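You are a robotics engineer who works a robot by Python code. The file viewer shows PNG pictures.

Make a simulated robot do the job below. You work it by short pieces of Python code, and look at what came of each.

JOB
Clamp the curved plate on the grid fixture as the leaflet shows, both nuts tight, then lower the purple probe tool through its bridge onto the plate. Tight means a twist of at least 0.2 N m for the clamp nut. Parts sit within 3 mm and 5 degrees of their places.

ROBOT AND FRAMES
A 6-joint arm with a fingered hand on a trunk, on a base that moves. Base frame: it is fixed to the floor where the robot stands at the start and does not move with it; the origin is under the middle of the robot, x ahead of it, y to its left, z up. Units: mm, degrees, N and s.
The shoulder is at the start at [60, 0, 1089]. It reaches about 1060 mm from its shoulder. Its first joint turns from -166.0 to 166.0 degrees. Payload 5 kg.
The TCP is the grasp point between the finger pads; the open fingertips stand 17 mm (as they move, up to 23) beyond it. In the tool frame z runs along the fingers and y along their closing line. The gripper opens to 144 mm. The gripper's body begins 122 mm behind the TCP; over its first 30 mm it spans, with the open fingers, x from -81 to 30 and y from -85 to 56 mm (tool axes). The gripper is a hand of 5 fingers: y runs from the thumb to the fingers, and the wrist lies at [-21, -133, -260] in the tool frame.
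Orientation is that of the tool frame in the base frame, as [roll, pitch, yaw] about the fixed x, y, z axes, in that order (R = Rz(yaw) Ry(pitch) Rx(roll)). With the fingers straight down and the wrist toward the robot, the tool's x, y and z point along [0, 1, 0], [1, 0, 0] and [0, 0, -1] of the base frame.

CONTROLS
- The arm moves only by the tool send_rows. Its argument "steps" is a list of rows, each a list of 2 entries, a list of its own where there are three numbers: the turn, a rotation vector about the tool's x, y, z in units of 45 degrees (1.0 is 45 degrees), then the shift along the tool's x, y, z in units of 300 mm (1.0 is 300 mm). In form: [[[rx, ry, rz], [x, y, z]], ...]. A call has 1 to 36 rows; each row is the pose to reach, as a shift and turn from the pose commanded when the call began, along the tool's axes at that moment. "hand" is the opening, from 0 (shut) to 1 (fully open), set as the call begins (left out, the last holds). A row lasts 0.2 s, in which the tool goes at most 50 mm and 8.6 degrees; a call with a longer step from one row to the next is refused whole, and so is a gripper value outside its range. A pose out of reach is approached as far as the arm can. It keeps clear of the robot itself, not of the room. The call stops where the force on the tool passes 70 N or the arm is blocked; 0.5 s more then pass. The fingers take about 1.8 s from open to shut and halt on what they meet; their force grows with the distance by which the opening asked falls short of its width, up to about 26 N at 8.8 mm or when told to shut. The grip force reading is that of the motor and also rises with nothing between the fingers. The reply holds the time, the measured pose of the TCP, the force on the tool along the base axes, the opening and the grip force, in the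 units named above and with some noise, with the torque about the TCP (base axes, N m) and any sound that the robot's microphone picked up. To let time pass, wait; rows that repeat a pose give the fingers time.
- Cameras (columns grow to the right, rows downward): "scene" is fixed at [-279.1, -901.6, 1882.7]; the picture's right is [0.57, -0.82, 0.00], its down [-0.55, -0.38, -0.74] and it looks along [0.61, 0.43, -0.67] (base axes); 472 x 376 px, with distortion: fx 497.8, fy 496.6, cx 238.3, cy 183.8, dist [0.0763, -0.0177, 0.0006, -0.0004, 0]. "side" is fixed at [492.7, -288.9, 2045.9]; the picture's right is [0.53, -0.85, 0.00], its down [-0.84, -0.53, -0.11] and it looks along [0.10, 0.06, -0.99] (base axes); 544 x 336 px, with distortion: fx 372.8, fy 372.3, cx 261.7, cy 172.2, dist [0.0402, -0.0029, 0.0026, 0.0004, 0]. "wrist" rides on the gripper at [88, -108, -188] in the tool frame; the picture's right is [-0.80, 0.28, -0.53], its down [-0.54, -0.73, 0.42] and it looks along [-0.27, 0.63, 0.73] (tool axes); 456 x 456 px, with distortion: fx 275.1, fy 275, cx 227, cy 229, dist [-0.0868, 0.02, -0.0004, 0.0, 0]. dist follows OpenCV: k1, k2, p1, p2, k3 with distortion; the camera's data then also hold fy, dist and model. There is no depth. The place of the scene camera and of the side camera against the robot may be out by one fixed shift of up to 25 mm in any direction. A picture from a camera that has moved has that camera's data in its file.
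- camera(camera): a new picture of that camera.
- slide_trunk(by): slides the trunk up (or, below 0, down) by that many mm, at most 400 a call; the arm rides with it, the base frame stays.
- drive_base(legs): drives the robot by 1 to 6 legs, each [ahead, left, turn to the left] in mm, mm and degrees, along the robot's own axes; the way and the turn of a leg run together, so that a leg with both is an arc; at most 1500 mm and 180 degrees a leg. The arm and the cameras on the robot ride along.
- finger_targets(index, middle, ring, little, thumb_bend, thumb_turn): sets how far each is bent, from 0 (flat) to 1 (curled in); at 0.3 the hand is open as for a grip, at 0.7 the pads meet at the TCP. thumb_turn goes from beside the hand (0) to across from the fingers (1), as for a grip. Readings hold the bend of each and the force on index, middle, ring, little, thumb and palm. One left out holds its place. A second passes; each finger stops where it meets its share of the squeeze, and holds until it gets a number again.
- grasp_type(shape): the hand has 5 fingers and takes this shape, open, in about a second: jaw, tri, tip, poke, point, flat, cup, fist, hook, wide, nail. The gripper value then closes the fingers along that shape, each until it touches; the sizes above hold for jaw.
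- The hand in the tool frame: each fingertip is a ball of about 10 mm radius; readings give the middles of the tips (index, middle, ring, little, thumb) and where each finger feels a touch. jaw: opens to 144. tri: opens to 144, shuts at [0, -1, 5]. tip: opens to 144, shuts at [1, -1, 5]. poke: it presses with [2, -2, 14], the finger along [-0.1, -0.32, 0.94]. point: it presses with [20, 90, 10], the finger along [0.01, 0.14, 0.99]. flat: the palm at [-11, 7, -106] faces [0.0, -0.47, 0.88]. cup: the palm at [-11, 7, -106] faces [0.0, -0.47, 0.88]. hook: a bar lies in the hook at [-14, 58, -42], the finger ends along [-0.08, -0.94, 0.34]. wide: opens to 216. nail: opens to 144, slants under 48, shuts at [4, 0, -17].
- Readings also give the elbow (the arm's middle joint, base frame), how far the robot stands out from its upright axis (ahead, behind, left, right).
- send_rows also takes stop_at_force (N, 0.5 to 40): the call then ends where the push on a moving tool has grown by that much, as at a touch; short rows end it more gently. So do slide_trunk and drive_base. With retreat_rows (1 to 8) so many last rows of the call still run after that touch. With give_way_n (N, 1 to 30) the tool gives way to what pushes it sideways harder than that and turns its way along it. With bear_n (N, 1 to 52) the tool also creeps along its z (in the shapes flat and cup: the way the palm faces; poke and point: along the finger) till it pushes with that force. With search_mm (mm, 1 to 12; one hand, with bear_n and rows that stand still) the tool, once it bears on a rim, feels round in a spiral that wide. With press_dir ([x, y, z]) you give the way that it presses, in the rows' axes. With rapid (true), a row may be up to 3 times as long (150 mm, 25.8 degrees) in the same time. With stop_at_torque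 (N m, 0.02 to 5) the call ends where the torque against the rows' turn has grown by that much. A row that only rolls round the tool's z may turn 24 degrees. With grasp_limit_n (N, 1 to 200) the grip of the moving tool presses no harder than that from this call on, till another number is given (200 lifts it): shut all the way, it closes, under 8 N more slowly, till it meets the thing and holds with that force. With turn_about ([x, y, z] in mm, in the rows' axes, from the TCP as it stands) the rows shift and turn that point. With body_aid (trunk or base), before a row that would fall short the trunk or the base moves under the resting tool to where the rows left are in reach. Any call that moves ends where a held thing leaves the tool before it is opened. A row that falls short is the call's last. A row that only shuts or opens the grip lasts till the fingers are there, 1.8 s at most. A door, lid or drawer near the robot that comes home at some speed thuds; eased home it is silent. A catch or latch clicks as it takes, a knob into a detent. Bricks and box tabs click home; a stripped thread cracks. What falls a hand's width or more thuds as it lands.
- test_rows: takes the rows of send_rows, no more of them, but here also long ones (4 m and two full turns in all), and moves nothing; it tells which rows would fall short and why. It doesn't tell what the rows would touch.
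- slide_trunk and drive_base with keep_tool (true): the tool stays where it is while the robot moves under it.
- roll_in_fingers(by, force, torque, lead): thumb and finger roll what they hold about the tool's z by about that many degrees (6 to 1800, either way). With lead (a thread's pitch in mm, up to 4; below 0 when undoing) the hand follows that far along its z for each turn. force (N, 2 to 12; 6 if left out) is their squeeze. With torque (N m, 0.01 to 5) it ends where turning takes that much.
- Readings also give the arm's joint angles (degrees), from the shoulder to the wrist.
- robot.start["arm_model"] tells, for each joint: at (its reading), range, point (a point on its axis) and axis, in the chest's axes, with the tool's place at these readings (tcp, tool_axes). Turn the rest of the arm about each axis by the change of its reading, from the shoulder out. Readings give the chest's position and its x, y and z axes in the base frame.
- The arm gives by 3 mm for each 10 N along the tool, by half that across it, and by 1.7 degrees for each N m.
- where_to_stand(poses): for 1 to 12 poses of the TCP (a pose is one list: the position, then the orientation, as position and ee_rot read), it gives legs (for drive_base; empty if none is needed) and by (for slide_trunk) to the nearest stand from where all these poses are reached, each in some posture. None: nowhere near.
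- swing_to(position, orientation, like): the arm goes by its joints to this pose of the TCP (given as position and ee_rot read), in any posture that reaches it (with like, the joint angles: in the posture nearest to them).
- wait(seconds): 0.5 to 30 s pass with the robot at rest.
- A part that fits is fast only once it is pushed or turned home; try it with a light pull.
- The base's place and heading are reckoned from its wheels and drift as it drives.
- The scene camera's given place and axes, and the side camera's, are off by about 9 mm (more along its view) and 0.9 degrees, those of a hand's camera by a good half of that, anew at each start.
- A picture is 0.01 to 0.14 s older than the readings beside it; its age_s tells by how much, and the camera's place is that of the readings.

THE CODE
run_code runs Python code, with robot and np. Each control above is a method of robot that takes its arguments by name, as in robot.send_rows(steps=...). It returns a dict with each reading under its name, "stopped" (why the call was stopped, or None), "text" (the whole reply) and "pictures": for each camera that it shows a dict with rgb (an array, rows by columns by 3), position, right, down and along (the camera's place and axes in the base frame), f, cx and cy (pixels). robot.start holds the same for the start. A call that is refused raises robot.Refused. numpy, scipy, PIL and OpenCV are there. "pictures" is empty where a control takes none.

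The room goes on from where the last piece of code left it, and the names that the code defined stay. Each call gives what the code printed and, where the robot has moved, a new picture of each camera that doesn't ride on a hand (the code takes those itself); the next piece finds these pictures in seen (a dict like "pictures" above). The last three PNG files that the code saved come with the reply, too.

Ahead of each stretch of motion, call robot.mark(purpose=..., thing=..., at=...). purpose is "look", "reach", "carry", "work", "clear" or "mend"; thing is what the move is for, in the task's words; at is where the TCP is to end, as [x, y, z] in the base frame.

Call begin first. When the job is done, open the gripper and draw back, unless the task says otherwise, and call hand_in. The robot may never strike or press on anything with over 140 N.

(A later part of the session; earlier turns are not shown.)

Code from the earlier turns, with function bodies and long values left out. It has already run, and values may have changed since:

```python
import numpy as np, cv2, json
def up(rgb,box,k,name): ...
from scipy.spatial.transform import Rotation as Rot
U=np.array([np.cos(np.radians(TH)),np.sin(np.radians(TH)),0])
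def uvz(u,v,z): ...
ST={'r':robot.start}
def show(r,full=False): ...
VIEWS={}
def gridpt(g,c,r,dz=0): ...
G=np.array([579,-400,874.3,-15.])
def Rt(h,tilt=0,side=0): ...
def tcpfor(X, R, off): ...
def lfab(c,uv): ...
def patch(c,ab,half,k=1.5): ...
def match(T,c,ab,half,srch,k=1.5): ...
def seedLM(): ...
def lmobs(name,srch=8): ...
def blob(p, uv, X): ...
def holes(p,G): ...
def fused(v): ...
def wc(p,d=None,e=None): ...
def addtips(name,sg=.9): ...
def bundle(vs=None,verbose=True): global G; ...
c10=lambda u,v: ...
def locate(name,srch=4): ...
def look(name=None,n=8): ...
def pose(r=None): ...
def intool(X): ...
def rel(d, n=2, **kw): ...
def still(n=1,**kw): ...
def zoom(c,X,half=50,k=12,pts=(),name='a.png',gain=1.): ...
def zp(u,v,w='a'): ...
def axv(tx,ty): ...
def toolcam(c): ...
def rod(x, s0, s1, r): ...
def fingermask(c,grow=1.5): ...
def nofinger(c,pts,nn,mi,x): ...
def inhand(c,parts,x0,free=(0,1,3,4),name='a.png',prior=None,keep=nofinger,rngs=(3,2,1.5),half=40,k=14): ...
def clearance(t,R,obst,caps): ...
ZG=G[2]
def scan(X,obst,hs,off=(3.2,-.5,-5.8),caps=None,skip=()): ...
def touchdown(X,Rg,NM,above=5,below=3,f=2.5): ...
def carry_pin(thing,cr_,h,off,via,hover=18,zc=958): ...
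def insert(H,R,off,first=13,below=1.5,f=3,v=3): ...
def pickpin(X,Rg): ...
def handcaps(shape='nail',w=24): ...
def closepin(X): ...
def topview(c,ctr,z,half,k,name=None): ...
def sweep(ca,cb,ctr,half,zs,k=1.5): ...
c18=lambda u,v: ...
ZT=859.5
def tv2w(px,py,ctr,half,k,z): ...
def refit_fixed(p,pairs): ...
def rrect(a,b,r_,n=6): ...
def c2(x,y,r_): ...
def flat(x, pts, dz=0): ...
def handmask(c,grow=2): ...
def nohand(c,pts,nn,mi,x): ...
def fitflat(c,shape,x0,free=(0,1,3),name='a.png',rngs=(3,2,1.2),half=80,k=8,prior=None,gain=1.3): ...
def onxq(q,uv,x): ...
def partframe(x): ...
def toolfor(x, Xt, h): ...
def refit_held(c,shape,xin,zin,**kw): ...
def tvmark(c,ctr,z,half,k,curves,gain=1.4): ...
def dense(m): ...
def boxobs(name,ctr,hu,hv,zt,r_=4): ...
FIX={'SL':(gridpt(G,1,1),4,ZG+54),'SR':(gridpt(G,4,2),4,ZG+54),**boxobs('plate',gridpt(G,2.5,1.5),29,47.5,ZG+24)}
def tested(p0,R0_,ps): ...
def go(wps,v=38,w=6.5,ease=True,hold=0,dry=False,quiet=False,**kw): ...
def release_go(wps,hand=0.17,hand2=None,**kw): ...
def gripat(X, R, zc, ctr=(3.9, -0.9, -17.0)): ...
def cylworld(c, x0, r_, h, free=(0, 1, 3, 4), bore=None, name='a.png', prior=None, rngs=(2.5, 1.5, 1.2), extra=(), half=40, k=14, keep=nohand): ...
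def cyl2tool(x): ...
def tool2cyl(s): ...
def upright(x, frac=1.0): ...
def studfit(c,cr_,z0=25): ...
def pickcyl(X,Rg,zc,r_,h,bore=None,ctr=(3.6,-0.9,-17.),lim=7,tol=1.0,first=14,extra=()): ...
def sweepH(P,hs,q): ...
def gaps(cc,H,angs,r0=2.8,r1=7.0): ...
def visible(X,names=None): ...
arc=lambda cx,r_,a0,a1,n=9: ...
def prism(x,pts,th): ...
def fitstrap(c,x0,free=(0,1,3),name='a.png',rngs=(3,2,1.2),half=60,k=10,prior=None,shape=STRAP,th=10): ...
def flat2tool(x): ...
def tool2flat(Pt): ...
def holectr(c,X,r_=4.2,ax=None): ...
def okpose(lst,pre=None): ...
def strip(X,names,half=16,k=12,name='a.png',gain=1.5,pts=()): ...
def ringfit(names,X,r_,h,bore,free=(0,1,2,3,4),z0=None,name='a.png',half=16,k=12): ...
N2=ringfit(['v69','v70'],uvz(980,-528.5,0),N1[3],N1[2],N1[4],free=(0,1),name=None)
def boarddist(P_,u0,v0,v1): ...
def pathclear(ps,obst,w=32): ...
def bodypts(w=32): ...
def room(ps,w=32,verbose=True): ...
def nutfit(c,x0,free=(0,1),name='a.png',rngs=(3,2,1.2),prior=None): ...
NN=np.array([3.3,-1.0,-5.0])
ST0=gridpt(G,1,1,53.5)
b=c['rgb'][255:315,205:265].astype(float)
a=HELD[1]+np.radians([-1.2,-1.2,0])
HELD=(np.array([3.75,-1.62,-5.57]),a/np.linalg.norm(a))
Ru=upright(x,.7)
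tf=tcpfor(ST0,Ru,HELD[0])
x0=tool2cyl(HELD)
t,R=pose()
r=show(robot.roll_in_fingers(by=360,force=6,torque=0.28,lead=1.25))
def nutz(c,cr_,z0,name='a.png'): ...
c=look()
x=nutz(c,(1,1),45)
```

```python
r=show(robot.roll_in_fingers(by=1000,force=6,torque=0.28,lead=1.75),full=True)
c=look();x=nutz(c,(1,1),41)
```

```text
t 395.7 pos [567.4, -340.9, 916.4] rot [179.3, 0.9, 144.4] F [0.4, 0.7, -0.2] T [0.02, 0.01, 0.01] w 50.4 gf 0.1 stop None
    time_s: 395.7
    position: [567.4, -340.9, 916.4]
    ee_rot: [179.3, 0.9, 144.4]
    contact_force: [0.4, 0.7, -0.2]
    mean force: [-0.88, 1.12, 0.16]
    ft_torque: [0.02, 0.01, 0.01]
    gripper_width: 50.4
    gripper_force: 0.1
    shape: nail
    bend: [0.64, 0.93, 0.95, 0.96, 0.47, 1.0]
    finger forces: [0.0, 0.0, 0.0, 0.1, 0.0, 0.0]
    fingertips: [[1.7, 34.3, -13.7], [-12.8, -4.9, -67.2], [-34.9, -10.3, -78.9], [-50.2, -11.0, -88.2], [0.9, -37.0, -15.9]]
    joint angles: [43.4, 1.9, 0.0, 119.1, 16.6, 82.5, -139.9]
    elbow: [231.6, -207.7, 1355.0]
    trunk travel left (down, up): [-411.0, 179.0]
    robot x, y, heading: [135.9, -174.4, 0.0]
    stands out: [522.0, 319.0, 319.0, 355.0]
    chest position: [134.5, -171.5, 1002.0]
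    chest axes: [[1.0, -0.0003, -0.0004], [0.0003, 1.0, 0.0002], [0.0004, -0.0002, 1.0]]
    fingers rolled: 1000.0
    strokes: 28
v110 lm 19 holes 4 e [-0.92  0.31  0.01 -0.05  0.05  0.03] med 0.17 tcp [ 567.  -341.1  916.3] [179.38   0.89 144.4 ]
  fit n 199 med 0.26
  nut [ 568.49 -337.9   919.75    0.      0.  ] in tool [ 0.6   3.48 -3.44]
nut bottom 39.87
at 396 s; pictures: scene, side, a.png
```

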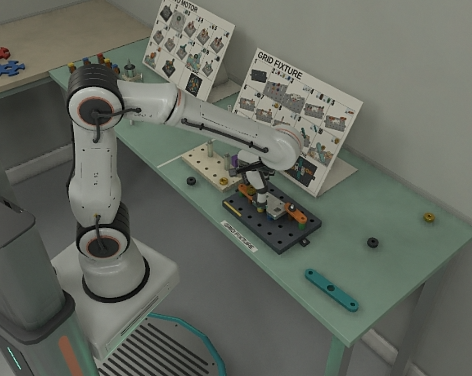

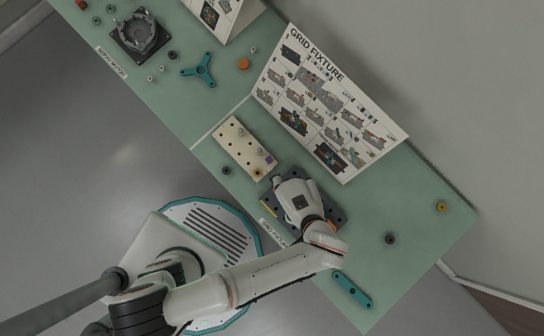

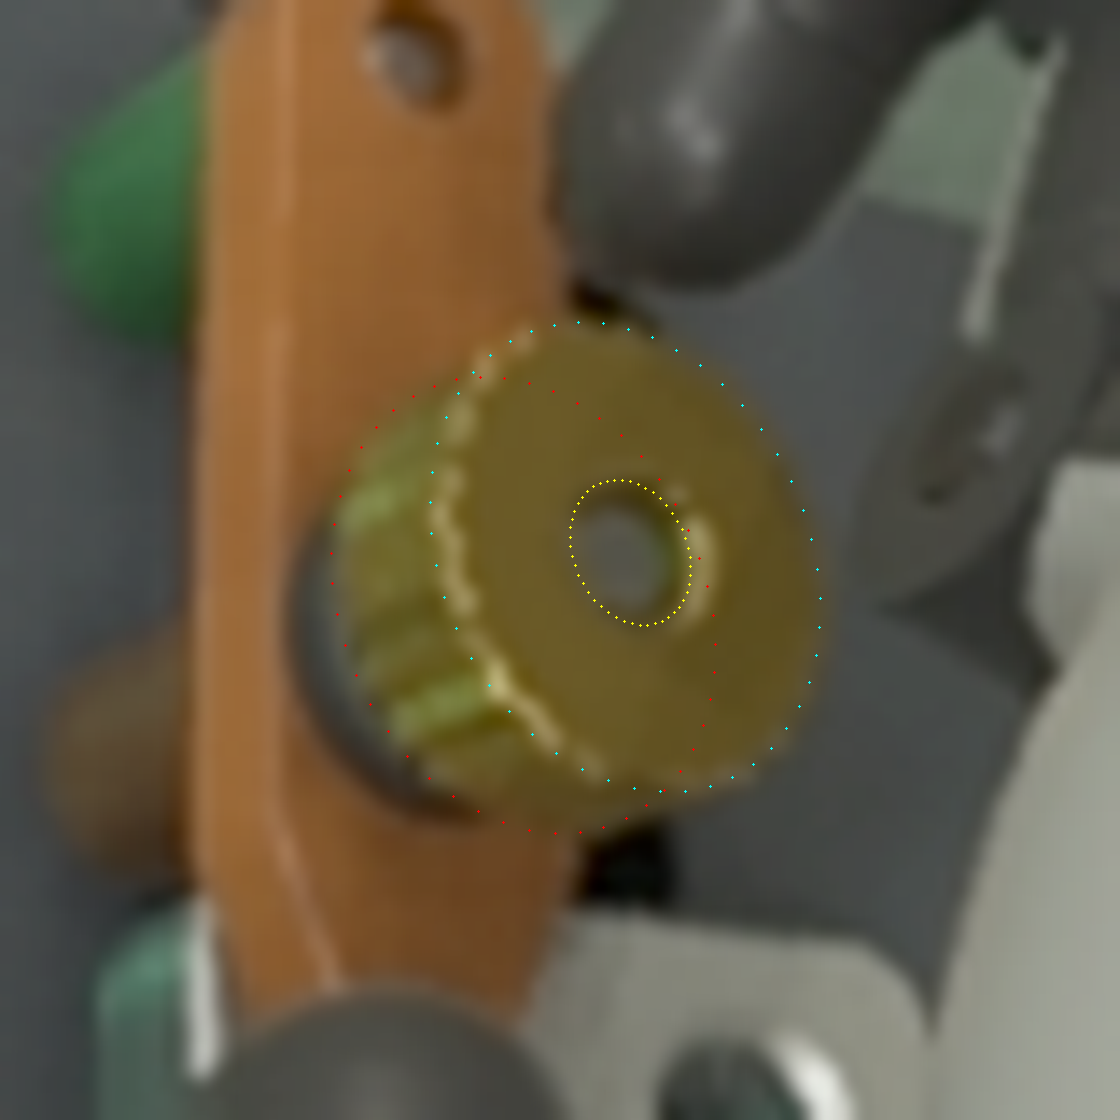

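```python
t,R=pose();A_=np.r_[gridpt(G,1,1)[:2],x[2]];h=69.4
Rg=Rt(h,1.5);NT=np.array([3.5,-1.8,-6.2]);tf=tcpfor(A_,Rg,NT)
robot.mark(purpose='work',thing='gold nut',at=list(map(float,tf)))
r=go([(tf,Rg,4)],ease=False,quiet=True,stop_at_force=3,hand=0.25)
c=look();print(intool(A_).round(2))
r=still(1,hand=0,grasp_limit_n=22)
c=look();print(r['fingertips'],intool(A_).round(2));zoom(c,A_+[0,0,10],40,14,[],'a.png',1.4)
```

```text
t 396.6 pos [571.4, -339.0, 913.9] rot [178.4, 0.3, 144.4] F [0.7, 0.3, 0.6] T [-0.02, -0.02, -0.02] w 38.0 gf 4.8 stop None
    finger forces: [0.1, 0.1, 0.0, 0.0, 0.0, 0.2]
    joints allow a turn about the tool's z of: [60.0, -30.0]
v111 lm 19 holes 4 e [ 0.47  0.45 -0.78 -0.15  0.27 -0.03] med 0.13 tcp [ 572.3 -338.1  913.4] [178.65   0.14 144.41]
[ 3.25 -1.89 -6.45]
t 398.1 pos [571.7, -339.4, 913.6] rot [178.3, 0.2, 144.4] F [1.3, -0.2, -0.4] T [0.01, 0.04, -0.03] w 19.8 gf 22.3 stop None
    mean force: [0.43, 0.13, 0.04]
    finger forces: [18.9, 0.0, 0.0, 0.0, 18.3, 0.0]
    touch: [[4.0, 11.8, -15.5], -, -, -, [3.6, -14.9, -17.7]]
    joints allow a turn about the tool's z of: [60.0, -30.0]
v112 lm 20 holes 4 e [-0.02  1.51 -0.59 -0.   -0.05 -0.  ] med 0.13 tcp [ 572.7 -338.4  913.2] [178.2    0.26 144.35]
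[[5.4, 19.1, -16.2], [-12.1, -5.1, -76.8], [-34.0, -10.2, -86.5], [-50.8, -9.5, -95.1], [2.8, -23.1, -17.8]] [ 3.68 -1.79 -6.59]
at 398 s; pictures: scene, side, a.png
```

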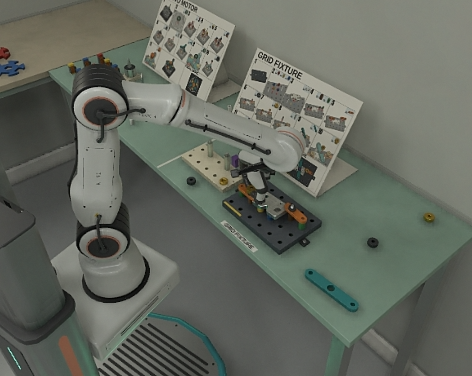

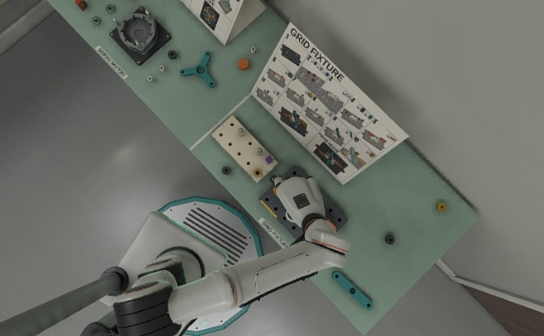

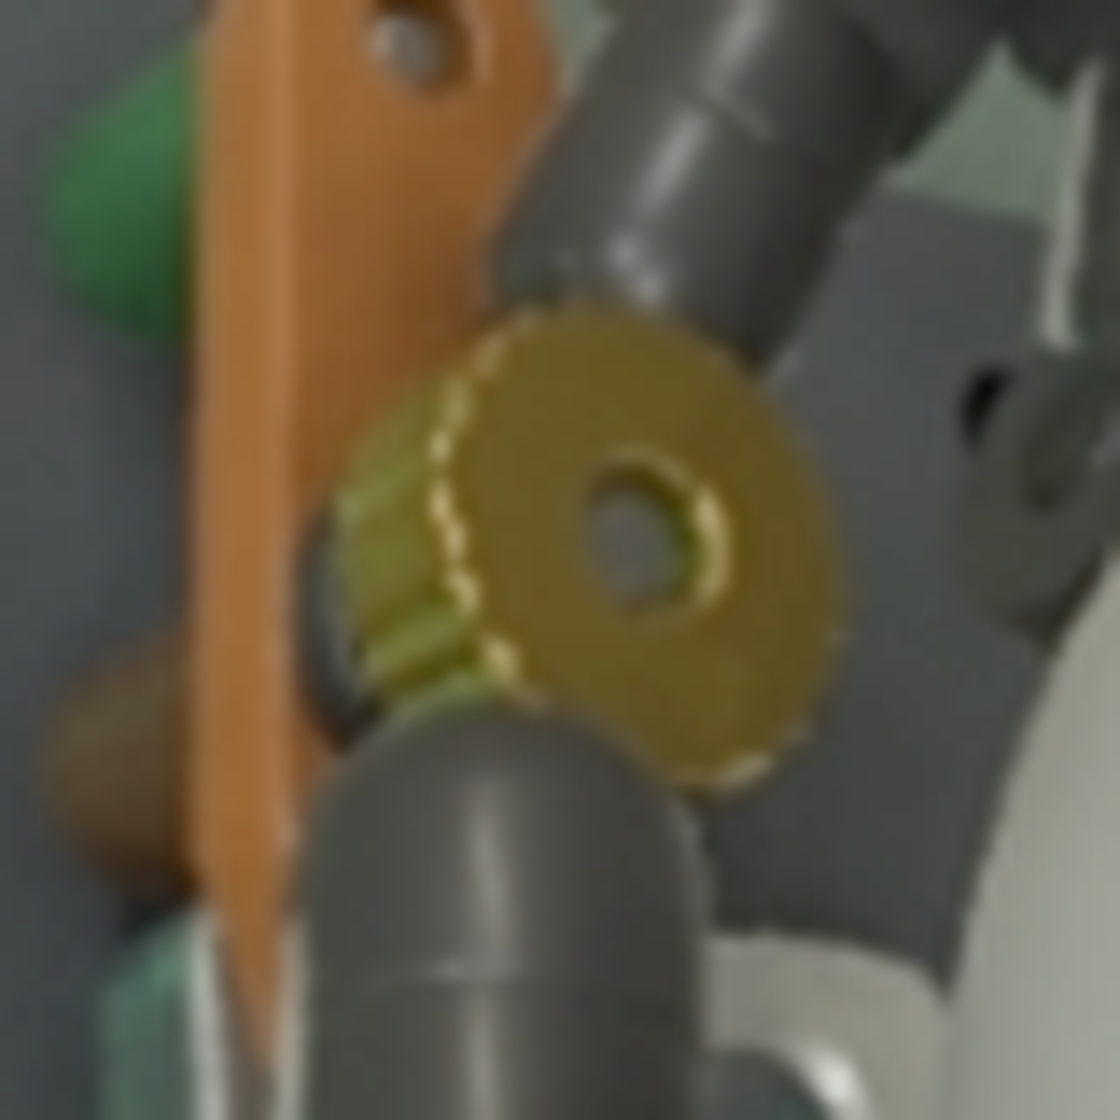

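```python
def twist(A_,deg,n,tq,**kw):
    t,R=pose();ax=R.T@np.array([0,0,-1.]);o=intool(A_+[0,0,10.5])
    rows=[[list(map(float,ax*deg*(i+1)/n/45)),[0,0,0]] for i in range(n)]
    r=show(robot.send_rows(steps=rows,turn_about=list(map(float,o)),stop_at_torque=tq,**kw))
    T=np.array(r['ft_torque'])-np.cross((R@o)/1000,r['contact_force']);print('torque about the stud',T.round(3),r['fingertips']);return r
r=twist(A_,30,12,0.27)
c=look();print(intool(A_).round(2));zoom(c,A_+[0,0,10],40,14,[],'a.png',1.4)
```

```text
t 401.2 pos [571.3, -341.3, 913.1] rot [178.5, 0.3, 114.8] F [1.7, 2.1, 0.0] T [-0.05, -0.01, 0.26] w 18.5 gf 22.2 stop None
    finger forces: [24.5, 0.0, 0.0, 0.0, 19.6, 0.1]
    touch: [[4.4, 13.3, -16.2], -, -, -, [2.0, -14.9, -18.3]]
    joints allow a turn about the tool's z of: [30.0, -60.0]
torque about the stud [-0.014 -0.039  0.27 ] [[5.4, 19.0, -15.6], [-12.3, -2.9, -83.2], [-36.1, -6.2, -93.1], [-51.2, -8.0, -99.5], [0.2, -22.8, -17.6]]
v113 lm 16 holes 6 e [-0.56  0.77 -0.03  0.03  0.    0.61] med 0.24 tcp [ 571.4 -339.9  913.3] [178.5    0.31 115.34]
[ 3.06 -1.64 -6.5 ]
at 401 s; pictures: scene, side, a.png
```

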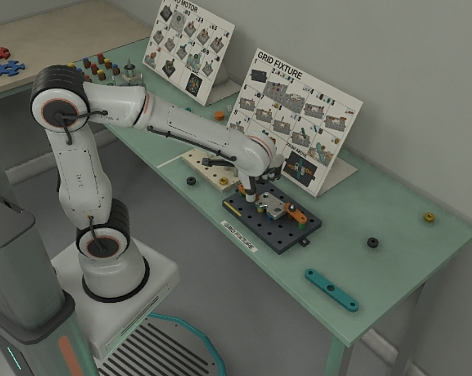

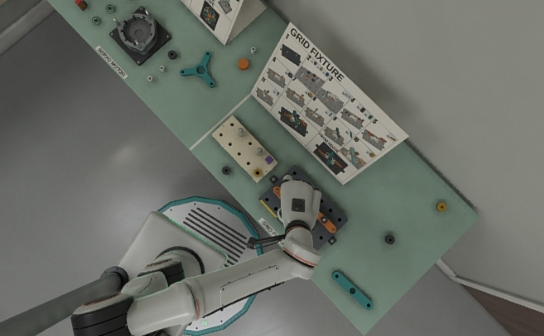

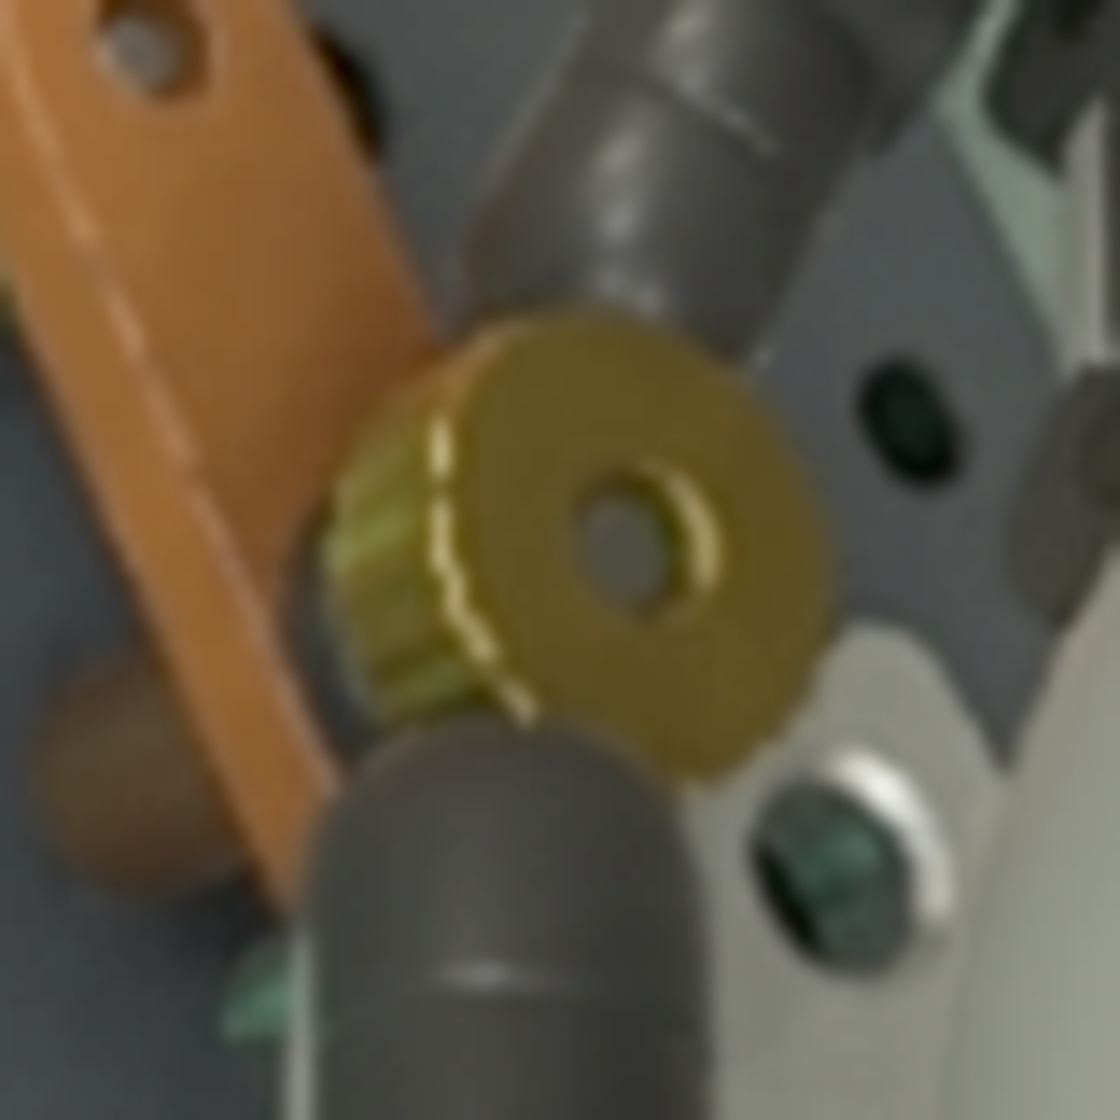

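```python
q=robot.camera(camera='wrist');print(q['text'][:600])
```

```text
taken
at 401 s; pictures: none, as the robot has not moved
```

```python
r=twist(A_,6,4,0.07)
c=look();print(intool(A_).round(2));zoom(c,A_+[0,0,10],40,14,[],'a.png',1.4)
```

```text
t 402.4 pos [569.1, -337.5, 913.1] rot [178.6, 0.1, 108.5] F [-1.0, 8.2, 0.7] T [-0.15, -0.09, 0.08] w 18.4 gf 21.9 stop None
    finger forces: [19.5, 0.1, 0.1, 0.0, 16.7, 0.0]
    touch: [[3.6, 11.5, -15.4], -, -, -, [3.9, -14.3, -17.4]]
    joints allow a turn about the tool's z of: [30.0, -70.0]
torque about the stud [-0.013 -0.075  0.102] [[5.3, 17.8, -16.0], [-12.3, -2.9, -83.2], [-36.1, -6.2, -93.1], [-51.2, -8.0, -99.5], [8.2, -21.6, -19.4]]
v114 lm 73 holes 6 e [ 0.38 -0.28  0.04 -0.02 -0.03  0.03] med 0.14 tcp [ 570.2 -337.4  913.3] [178.61   0.07 108.52]
[ 0.06 -1.62 -6.5 ]
at 402 s; pictures: scene, side, a.png
```

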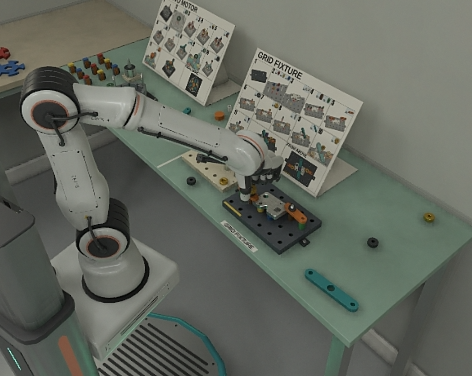

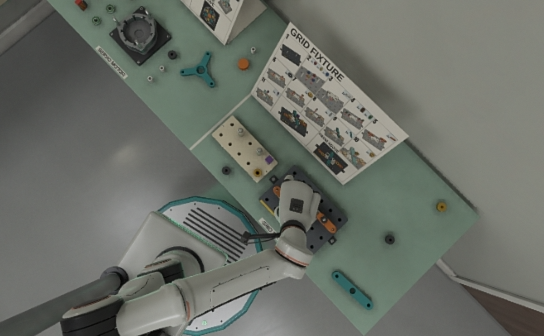

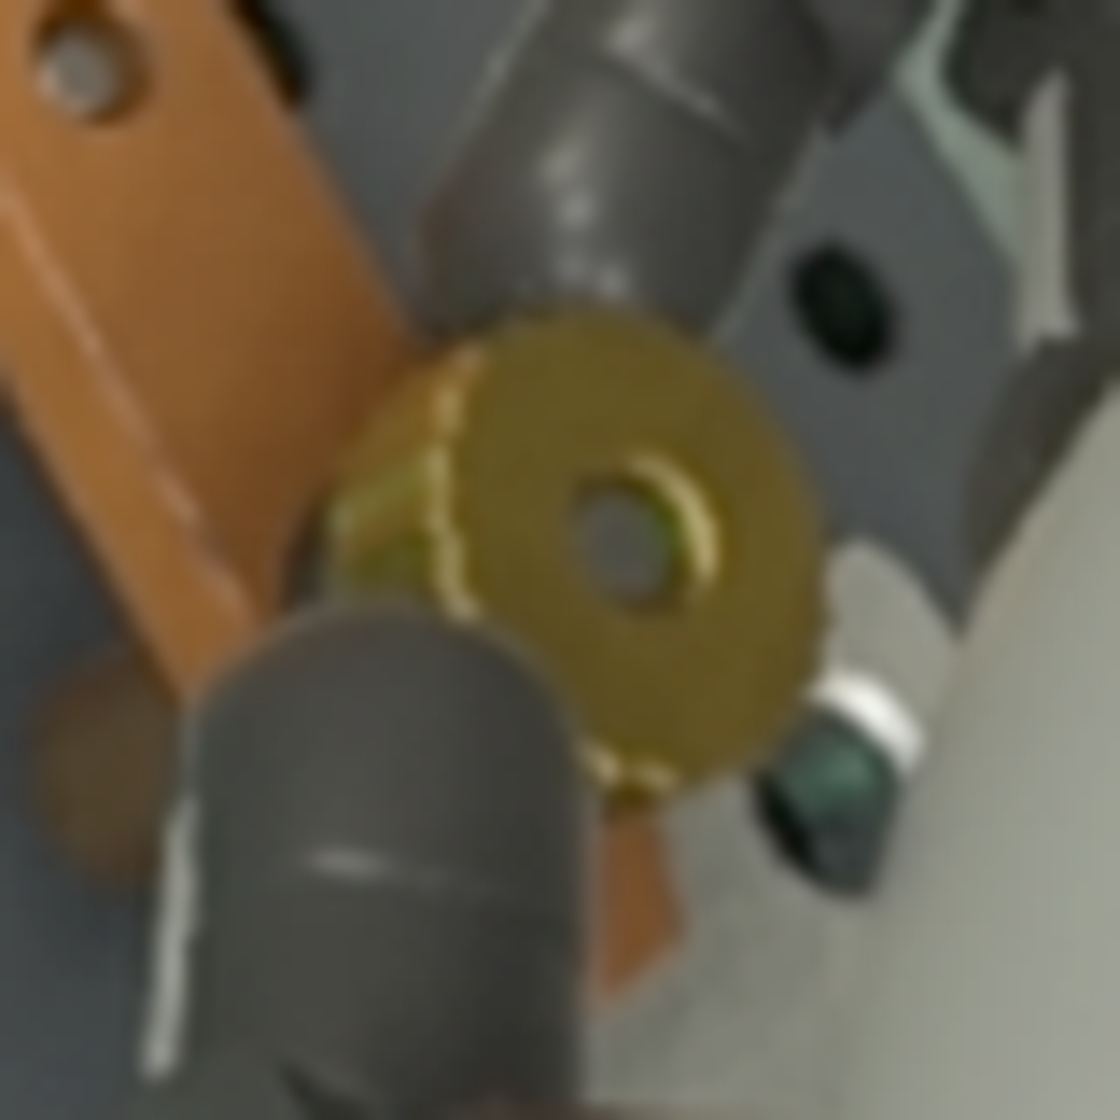

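```python
FIX['nL']=(gridpt(G,1,1),14,ZG+56)
t,R=pose();X=np.r_[N2[:2],ZT];Rg=Rt(-25,2);tf=tcpfor(X,Rg,NN)
wps=[(t+[0,0,14],R,9),(t+[0,0,38],R,20),(uvz(700,-300,960),Rt(18,2)),(uvz(800,-430,940),Rt(-5,2)),(tf+[0,0,42]-U*22,Rg,32),(tf+[0,0,21],Rg,12)]
ps=go(wps,dry=True);o=room(ps+[(tf,Rg)],39);pathclear(ps[3:],{**FIX,'blk':(uvz(788,-490,ZT),16,ZT+16)},39)
assert o[:,:3].min()>10
ST['thing']='gold nut';ST['next']='second gold nut'
r=release_go(wps,hand=0.27,grasp_limit_n=8)
c=look();print(r['fingertips']);up(c['rgb'],(0,0,456,456),2,'c.png');x=nutfit(c,np.r_[X,0,0],rngs=(5,3,2,1.2));print(x[:3]-X);room([pose()],39)
```

```text
rows 21 ikerr 0.0 maxdq 10 minJ2 -13.0 minJ6 40.0 maxJ4 133.0 qend [ 47.  53.   0.  49.  -5.  45. -22.]
leaf1 86.0 row 7 -16.0 leaf2 484.0 row 0 -16.0 wall 12.3 -16.0
[('nL', 27.0), ('SR', 33.6), ('SL', 33.8), ('wL', 42.0)]
rows 21 ikerr 0.0 maxdq 10 minJ2 -13.0 minJ6 40.0 maxJ4 133.0 qend [ 47.  53.   0.  49.  -5.  45. -22.]
t 404.8 pos [570.3, -336.3, 912.3] rot [178.7, 0.1, 108.4] F [0.3, 0.7, 0.1] T [0.0, -0.01, 0.0] w 39.4 gf 0.0 stop None
    mean force: [-0.35, 1.33, 0.59]
    finger forces: [0.1, 0.0, 0.0, 0.1, 0.0, 0.0]
    joints allow a turn about the tool's z of: [30.0, -70.0]
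t 410.1 pos [807.1, -771.4, 877.9] rot [178.0, -0.3, 50.0] F [-1.0, 0.4, 0.1] T [0.0, -0.06, 0.03] w 39.7 gf 0.0 stop None
    finger forces: [0.0, 0.0, 0.0, 0.1, 0.1, 0.0]
    joints allow a turn about the tool's z of: [50.0, -30.0]
v115 lm 0 holes 0 e [0. 0. 0. 0. 0. 0.] med 0 tcp [ 807.3 -771.6  877.7] [177.93  -0.32  49.99]
[[2.8, 29.1, -16.7], [-12.8, -6.7, -67.0], [-35.5, -10.7, -78.9], [-51.2, -12.2, -88.2], [3.5, -30.7, -18.2]]
  fit n 195 med 0.24
  nut [ 807.91 -764.5   859.5     0.      0.  ] in tool [ 5.75 -4.72 18.1 ]
[-0.3127752  -0.51168354  0.        ]
leaf1 108.0 row 0 -3.0 leaf2 702.0 row 0 -3.0 wall 11.2 -16.0
at 410 s; pictures: scene, side, c.png, a.png
```

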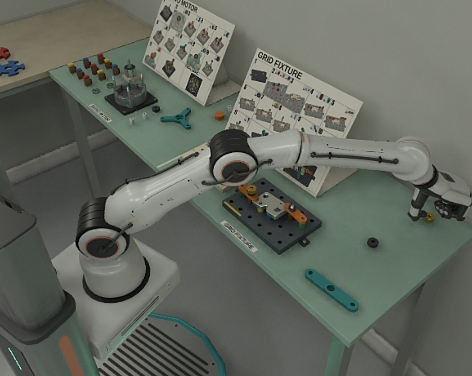

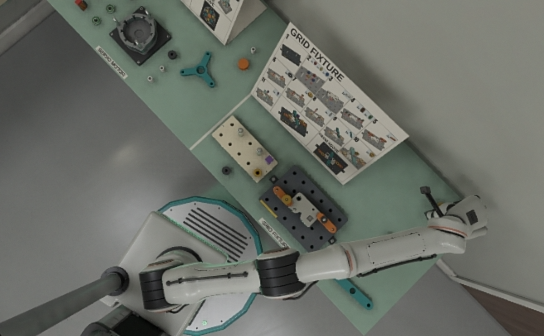

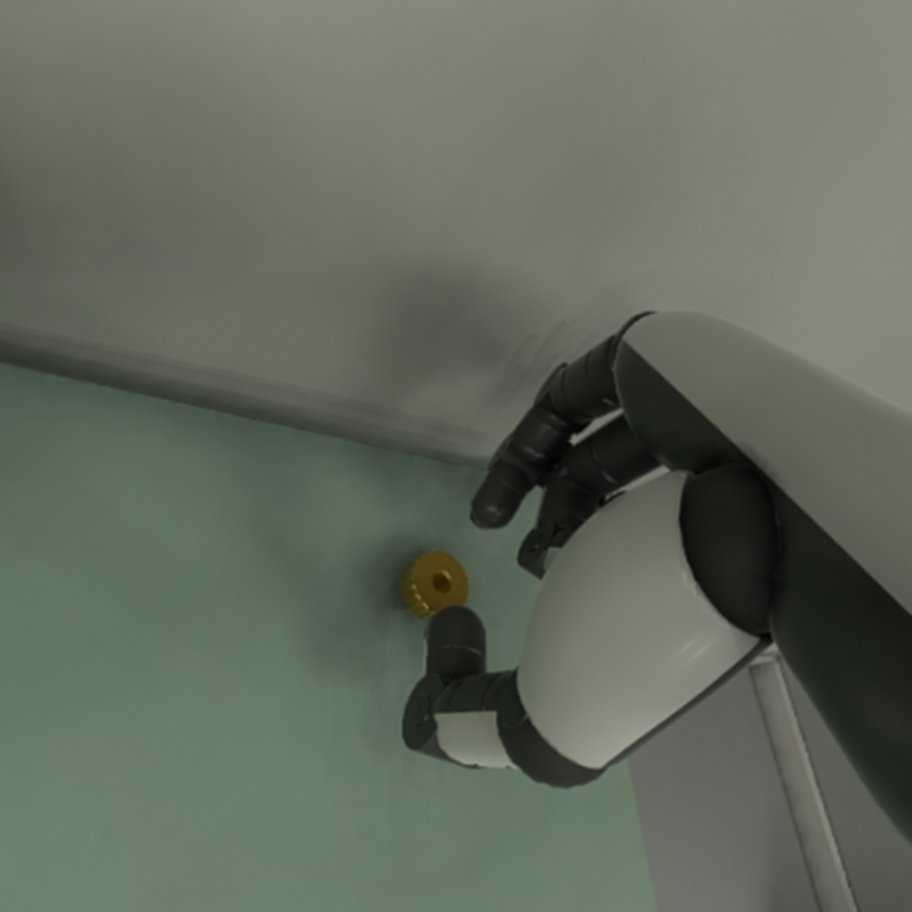

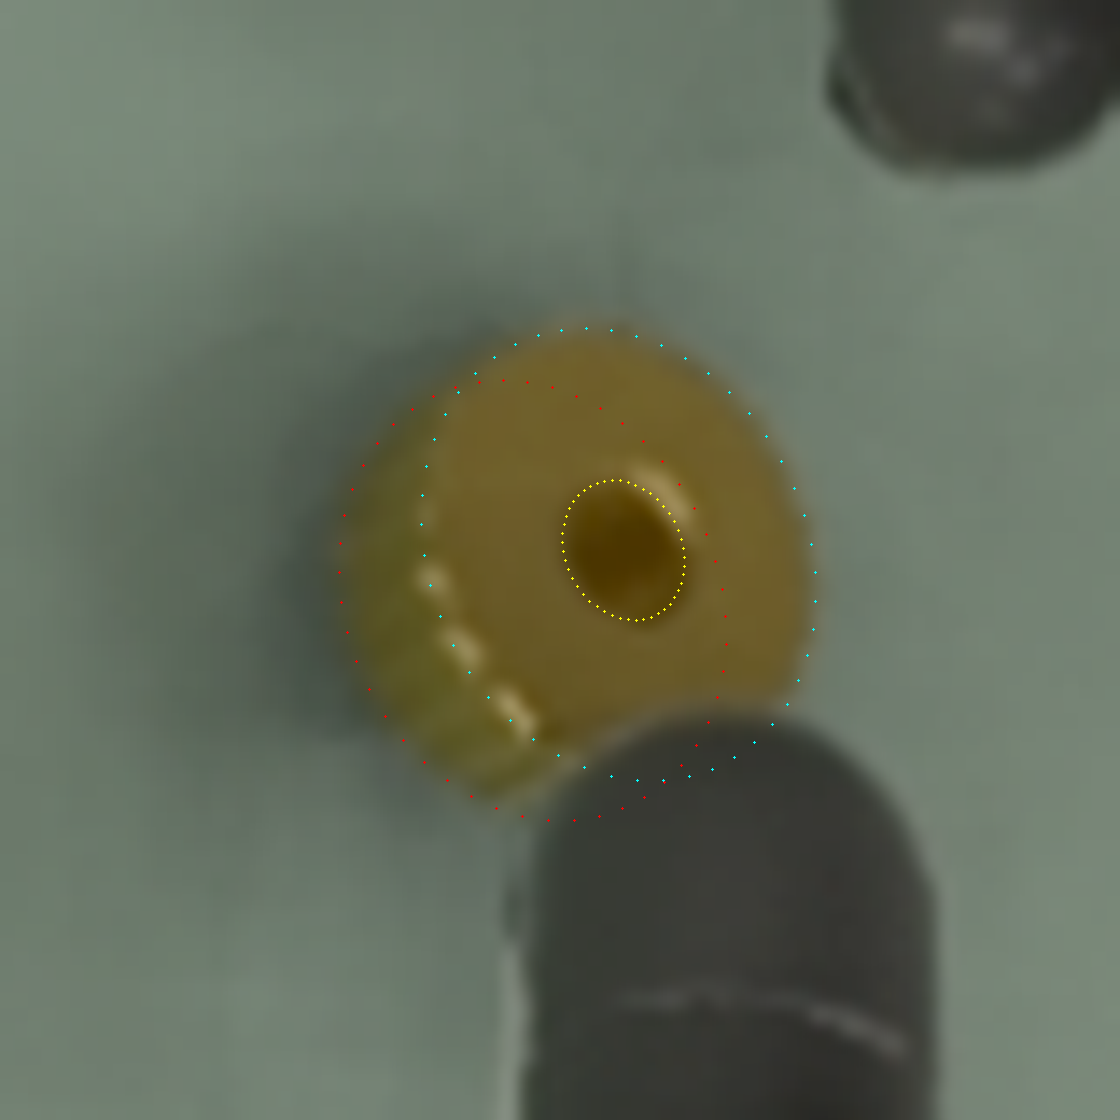

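```python
X=x[:3].copy()
r=touchdown(X,Rg,NN,above=16,below=2.5,f=2.2)
c=look();x=nutfit(c,x,name='b.png');o=intool(x[:3])
assert -7.5<o[2]<-3 and abs(o[1]+1)<2.5 and abs(o[0]-3.3)<1.5
r=rel([0,0,.4],1,hand=0,grasp_limit_n=8)
c=look();print(r['fingertips']);x=nutfit(c,x)
```

```text
t 412.5 pos [806.7, -767.9, 854.8] rot [178.1, 0.2, 50.0] F [-0.1, -0.9, 2.2] T [0.01, 0.0, -0.04] w 39.7 gf 0.0 stop stopped in row 8: the force on the tool changed by as much as was asked; the commanded pose now lies on the row's line, as far along as the tool got
    finger forces: [0.2, 0.0, 0.0, 0.1, 1.9, 0.0]
    touch: [-, -, -, -, [3.1, -30.7, -7.4]]
    joints allow a turn about the tool's z of: [60.0, -30.0]
    stopped in row 8: the force on the tool changed by as much as was asked; the commanded pose now lies on the row's line, as far along as the tool got
v116 lm 0 holes 0 e [0. 0. 0. 0. 0. 0.] med 0 tcp [ 807.1 -768.5  854.9] [178.13   0.2   49.98]
  fit n 222 med 0.33
  nut [ 807.97 -765.29  859.5     0.      0.  ] in tool [ 2.96 -1.24 -4.63]
t 413.4 pos [807.0, -768.1, 855.4] rot [178.1, 0.2, 50.0] F [0.2, 0.0, 1.4] T [0.02, -0.02, 0.02] w 24.2 gf 3.4 stop None
    finger forces: [2.6, 0.0, 0.0, 0.0, 1.6, 0.0]
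    touch: [[6.1, 12.9, -11.7], -, -, -, [2.2, -16.0, -16.7]]
    joints allow a turn about the tool's z of: [60.0, -30.0]
v117 lm 0 holes 0 e [0. 0. 0. 0. 0. 0.] med 0 tcp [ 807.  -767.9  855.3] [178.18   0.22  50.03]
[[3.6, 21.4, -15.7], [-12.8, -6.7, -67.0], [-35.5, -10.7, -78.9], [-51.2, -12.2, -88.2], [2.8, -24.9, -16.5]]
  fit n 166 med 0.28
  nut [ 808.56 -765.04  859.5     0.      0.  ] in tool [ 3.17 -0.49 -4.24]
at 413 s; pictures: scene, side, b.png, a.png
```

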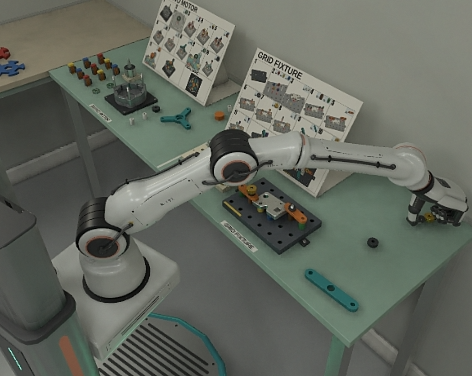

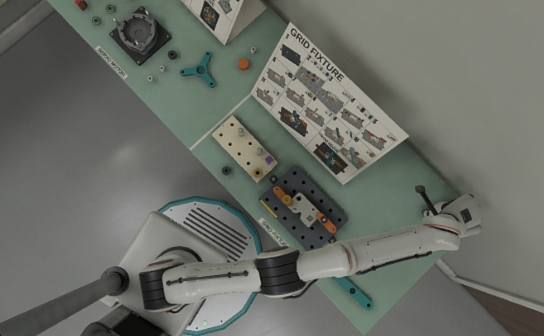

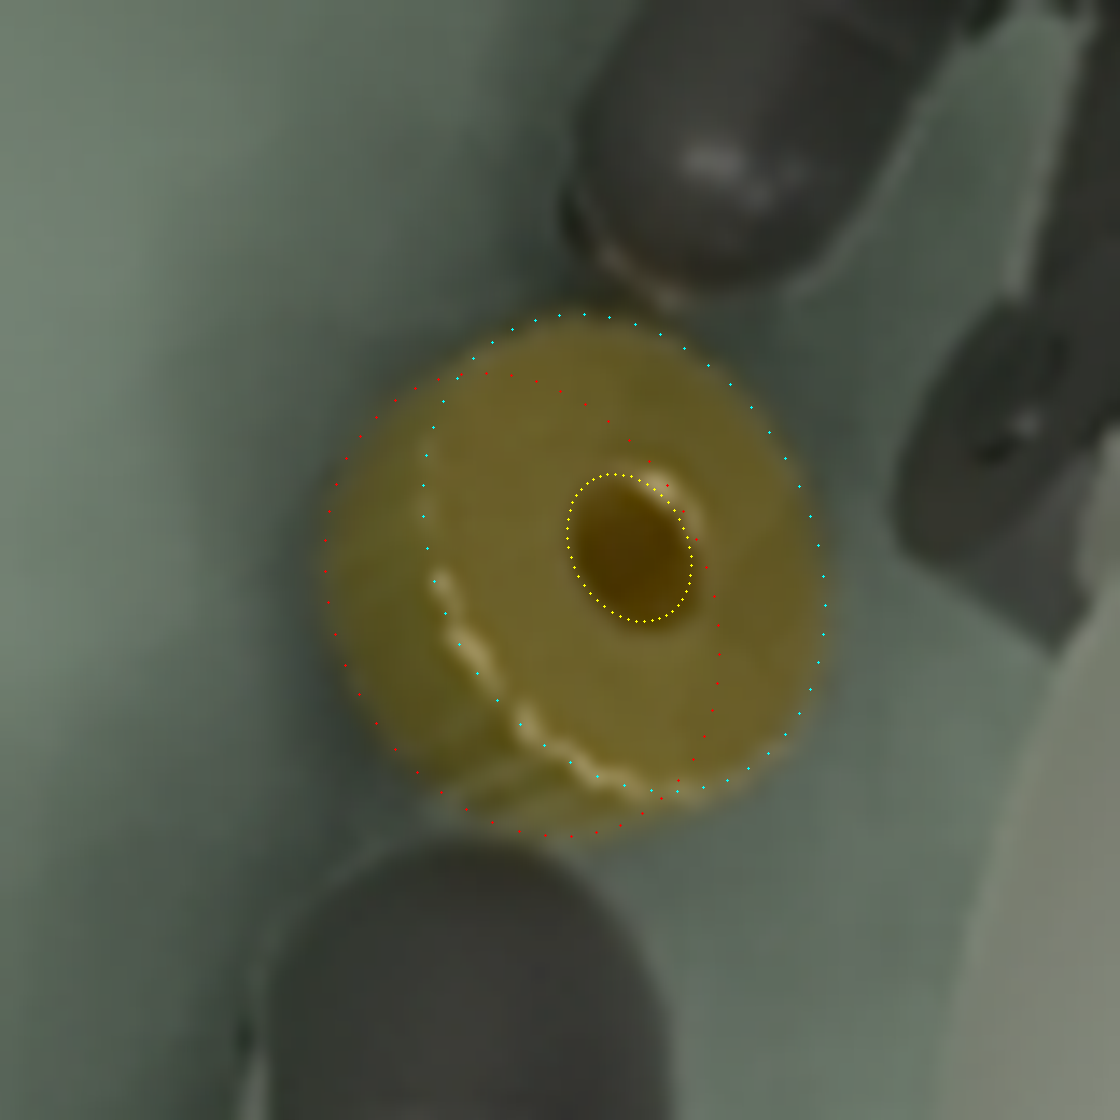

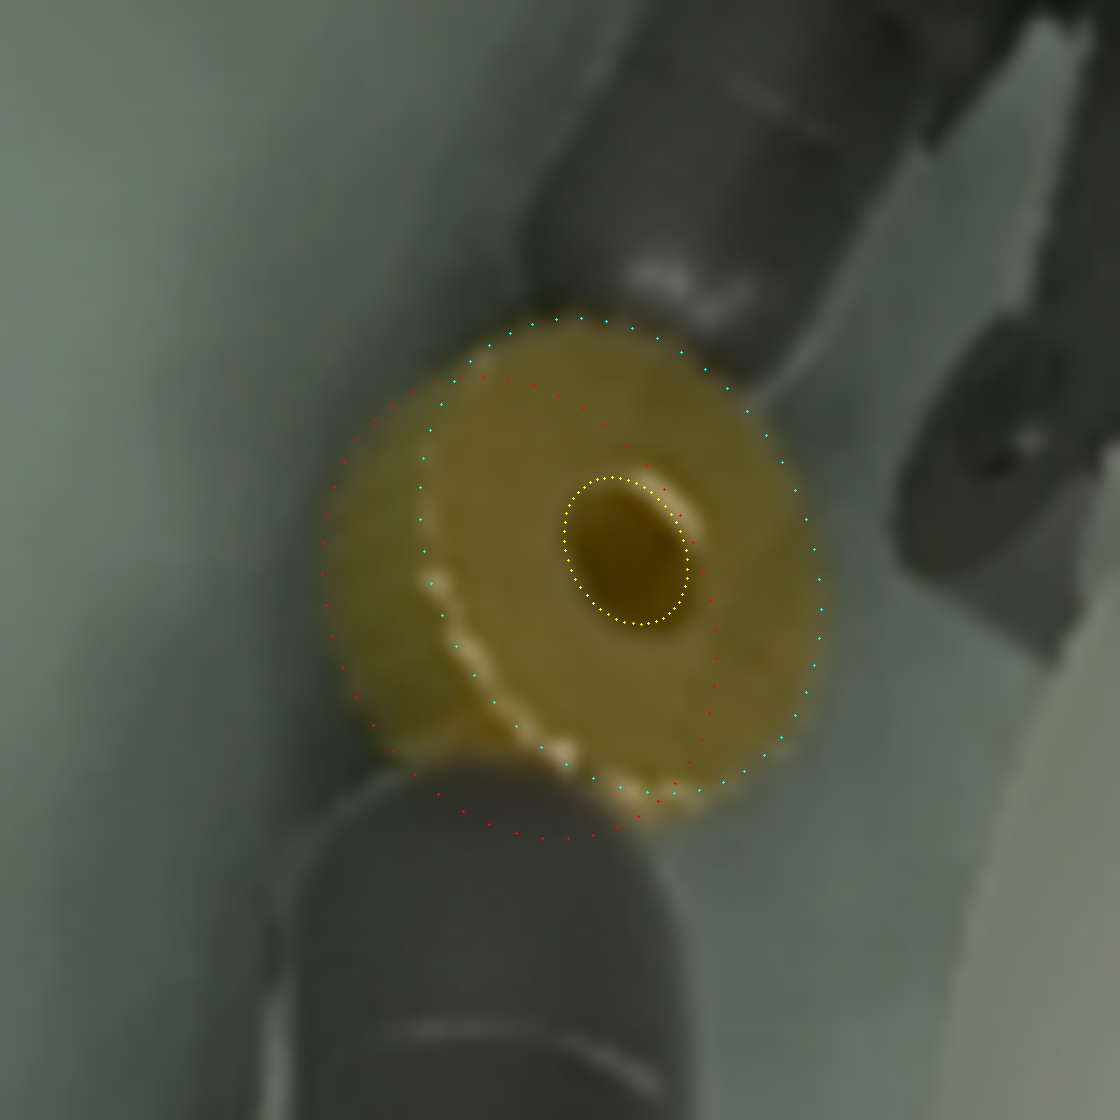

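```python
r=still(1)
c=look();print(r['fingertips']);x=nutfit(c,x,name='b.png')
assert min(r['finger forces'][0],r['finger forces'][4])>4.5
HELD=cyl2tool(x);t,R=pose();IN0=c['name']
Rp=Rot.from_euler('z',30+25,degrees=True).as_matrix()@R
ST0=gridpt(G,4,2,53.5);tf=tcpfor(ST0,Rp,HELD[0])
wps=[(t+[0,0,16],R,8),(t+[0,0,42]-U*22,R,22),(uvz(820,-430,940),Rt(5,2)),(uvz(720,-335,958),Rt(25,2)),(tf+[0,0,17],Rp,20),(tf+[0,0,7],Rp,8)]
ps=go(wps,dry=True);o=room(ps,23);pathclear(ps[:-3],FIX,23);assert o[:,:3].min()>10
robot.mark(purpose='carry',thing='second gold nut',at=list(map(float,tf)))
r=go(wps,quiet=True)
c=look();print(r['fingertips']);up(c['rgb'],(0,0,456,456),2,'c.png')
x0=tool2cyl(HELD);x=nutfit(c,x0,(0,1,3,4));print(x0[:3]-ST0,x[:3]-ST0)
def inhandlog(names):
    for n in names:
        cc=wc(VIEWS[n]);t_,R_=cc['tcp'];a=R_@HELD[1];xi=np.r_[t_+R_@HELD[0],np.degrees(np.arctan(a[:2]/a[2]))]
        xx=nutfit(cc,xi,(0,1,3,4),name=None,rngs=(3,2,1.2,1.2));a=R_.T@axv(xx[3],xx[4]);print(n,(R_.T@(xx[:3]-t_)).round(2),np.degrees(a[:2]).round(1),np.degrees(HELD[1][:2]).round(1))
inhandlog([IN0,c['name']]);print(HELD)
```

```text
t 414.1 pos [806.9, -768.1, 854.9] rot [178.1, 0.2, 50.0] F [0.2, 0.4, -0.3] T [0.01, 0.02, -0.01] w 22.4 gf 8.3 stop None
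    mean force: [0.18, 0.25, -0.16]
    finger forces: [6.4, 0.0, 0.0, 0.0, 6.3, 0.0]
    touch: [[5.3, 12.1, -16.7], -, -, -, [2.3, -15.6, -18.3]]
    joints allow a turn about the tool's z of: [60.0, -30.0]
v118 lm 0 holes 0 e [0. 0. 0. 0. 0. 0.] med 0 tcp [ 806.9 -767.8  854.8] [178.18   0.22  50.02]
[[4.4, 19.0, -15.8], [-13.6, -5.6, -75.2], [-34.8, -10.4, -85.3], [-50.0, -10.8, -94.5], [3.3, -24.2, -18.4]]
  fit n 146 med 0.23
  nut [ 807.94 -764.69  859.5     0.      0.  ] in tool [ 3.05 -1.1  -4.71]
rows 19 ikerr 0.0 maxdq 15 minJ2 2.0 minJ6 42.0 maxJ4 117.0 qend [  54.    2.    0.  117.   28.   65. -112.]
leaf1 83.0 row 12 -16.0 leaf2 599.0 row 18 -16.0 wall 16.7 -16.0
[('SR', 26.2), ('wR', 36.1), ('stR4', 41.3), ('stR5', 41.3)]
t 419.0 pos [578.3, -466.5, 931.8] rot [177.8, 0.4, 104.7] F [-0.5, -0.5, -0.7] T [0.02, -0.01, -0.01] w 21.4 gf 7.9 stop None
    finger forces: [6.7, 0.1, 0.0, 0.1, 6.6, 0.1]
    touch: [[3.9, 12.6, -15.8], -, -, -, [1.6, -14.7, -18.1]]
    joints allow a turn about the tool's z of: [40.0, -60.0]
v119 lm 75 holes 12 e [-0.32  0.79  0.46  0.01  0.02 -0.04] med 0.15 tcp [ 577.9 -465.9  932.4] [177.77   0.3  104.67]
[[4.4, 19.0, -15.8], [-13.3, -3.1, -82.9], [-35.1, -5.9, -93.9], [-51.8, -7.3, -100.6], [3.0, -23.9, -18.8]]
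  fit n 137 med 0.14
  nut [ 575.57 -463.31  937.03   -0.56    0.95] in tool [ 3.13 -1.44 -4.72]
[-0.6514861   0.83533186  4.08782978] [-0.99847481  0.8303678   4.08782978]
  fit n 145 med 0.19
  nut [ 807.64 -764.73  859.5     1.76    0.38] in tool [-346.84  143.52   80.34]
v118 [ 2.81 -1.31 -4.71] [1.2 2.9] [-0.2  1.8]
  fit n 136 med 0.13
  nut [ 575.58 -463.31  937.03   -0.59    1.  ] in tool [ 3.12 -1.43 -4.72]
v119 [ 3.12 -1.43 -4.72] [0.8 1.9] [-0.2  1.8]
(array([ 3.0468419 , -1.10033637, -4.70674977]), array([-0.00389565,  0.03182642, -0.99948582]))
at 419 s; pictures: scene, side, b.png, c.png, a.png
```

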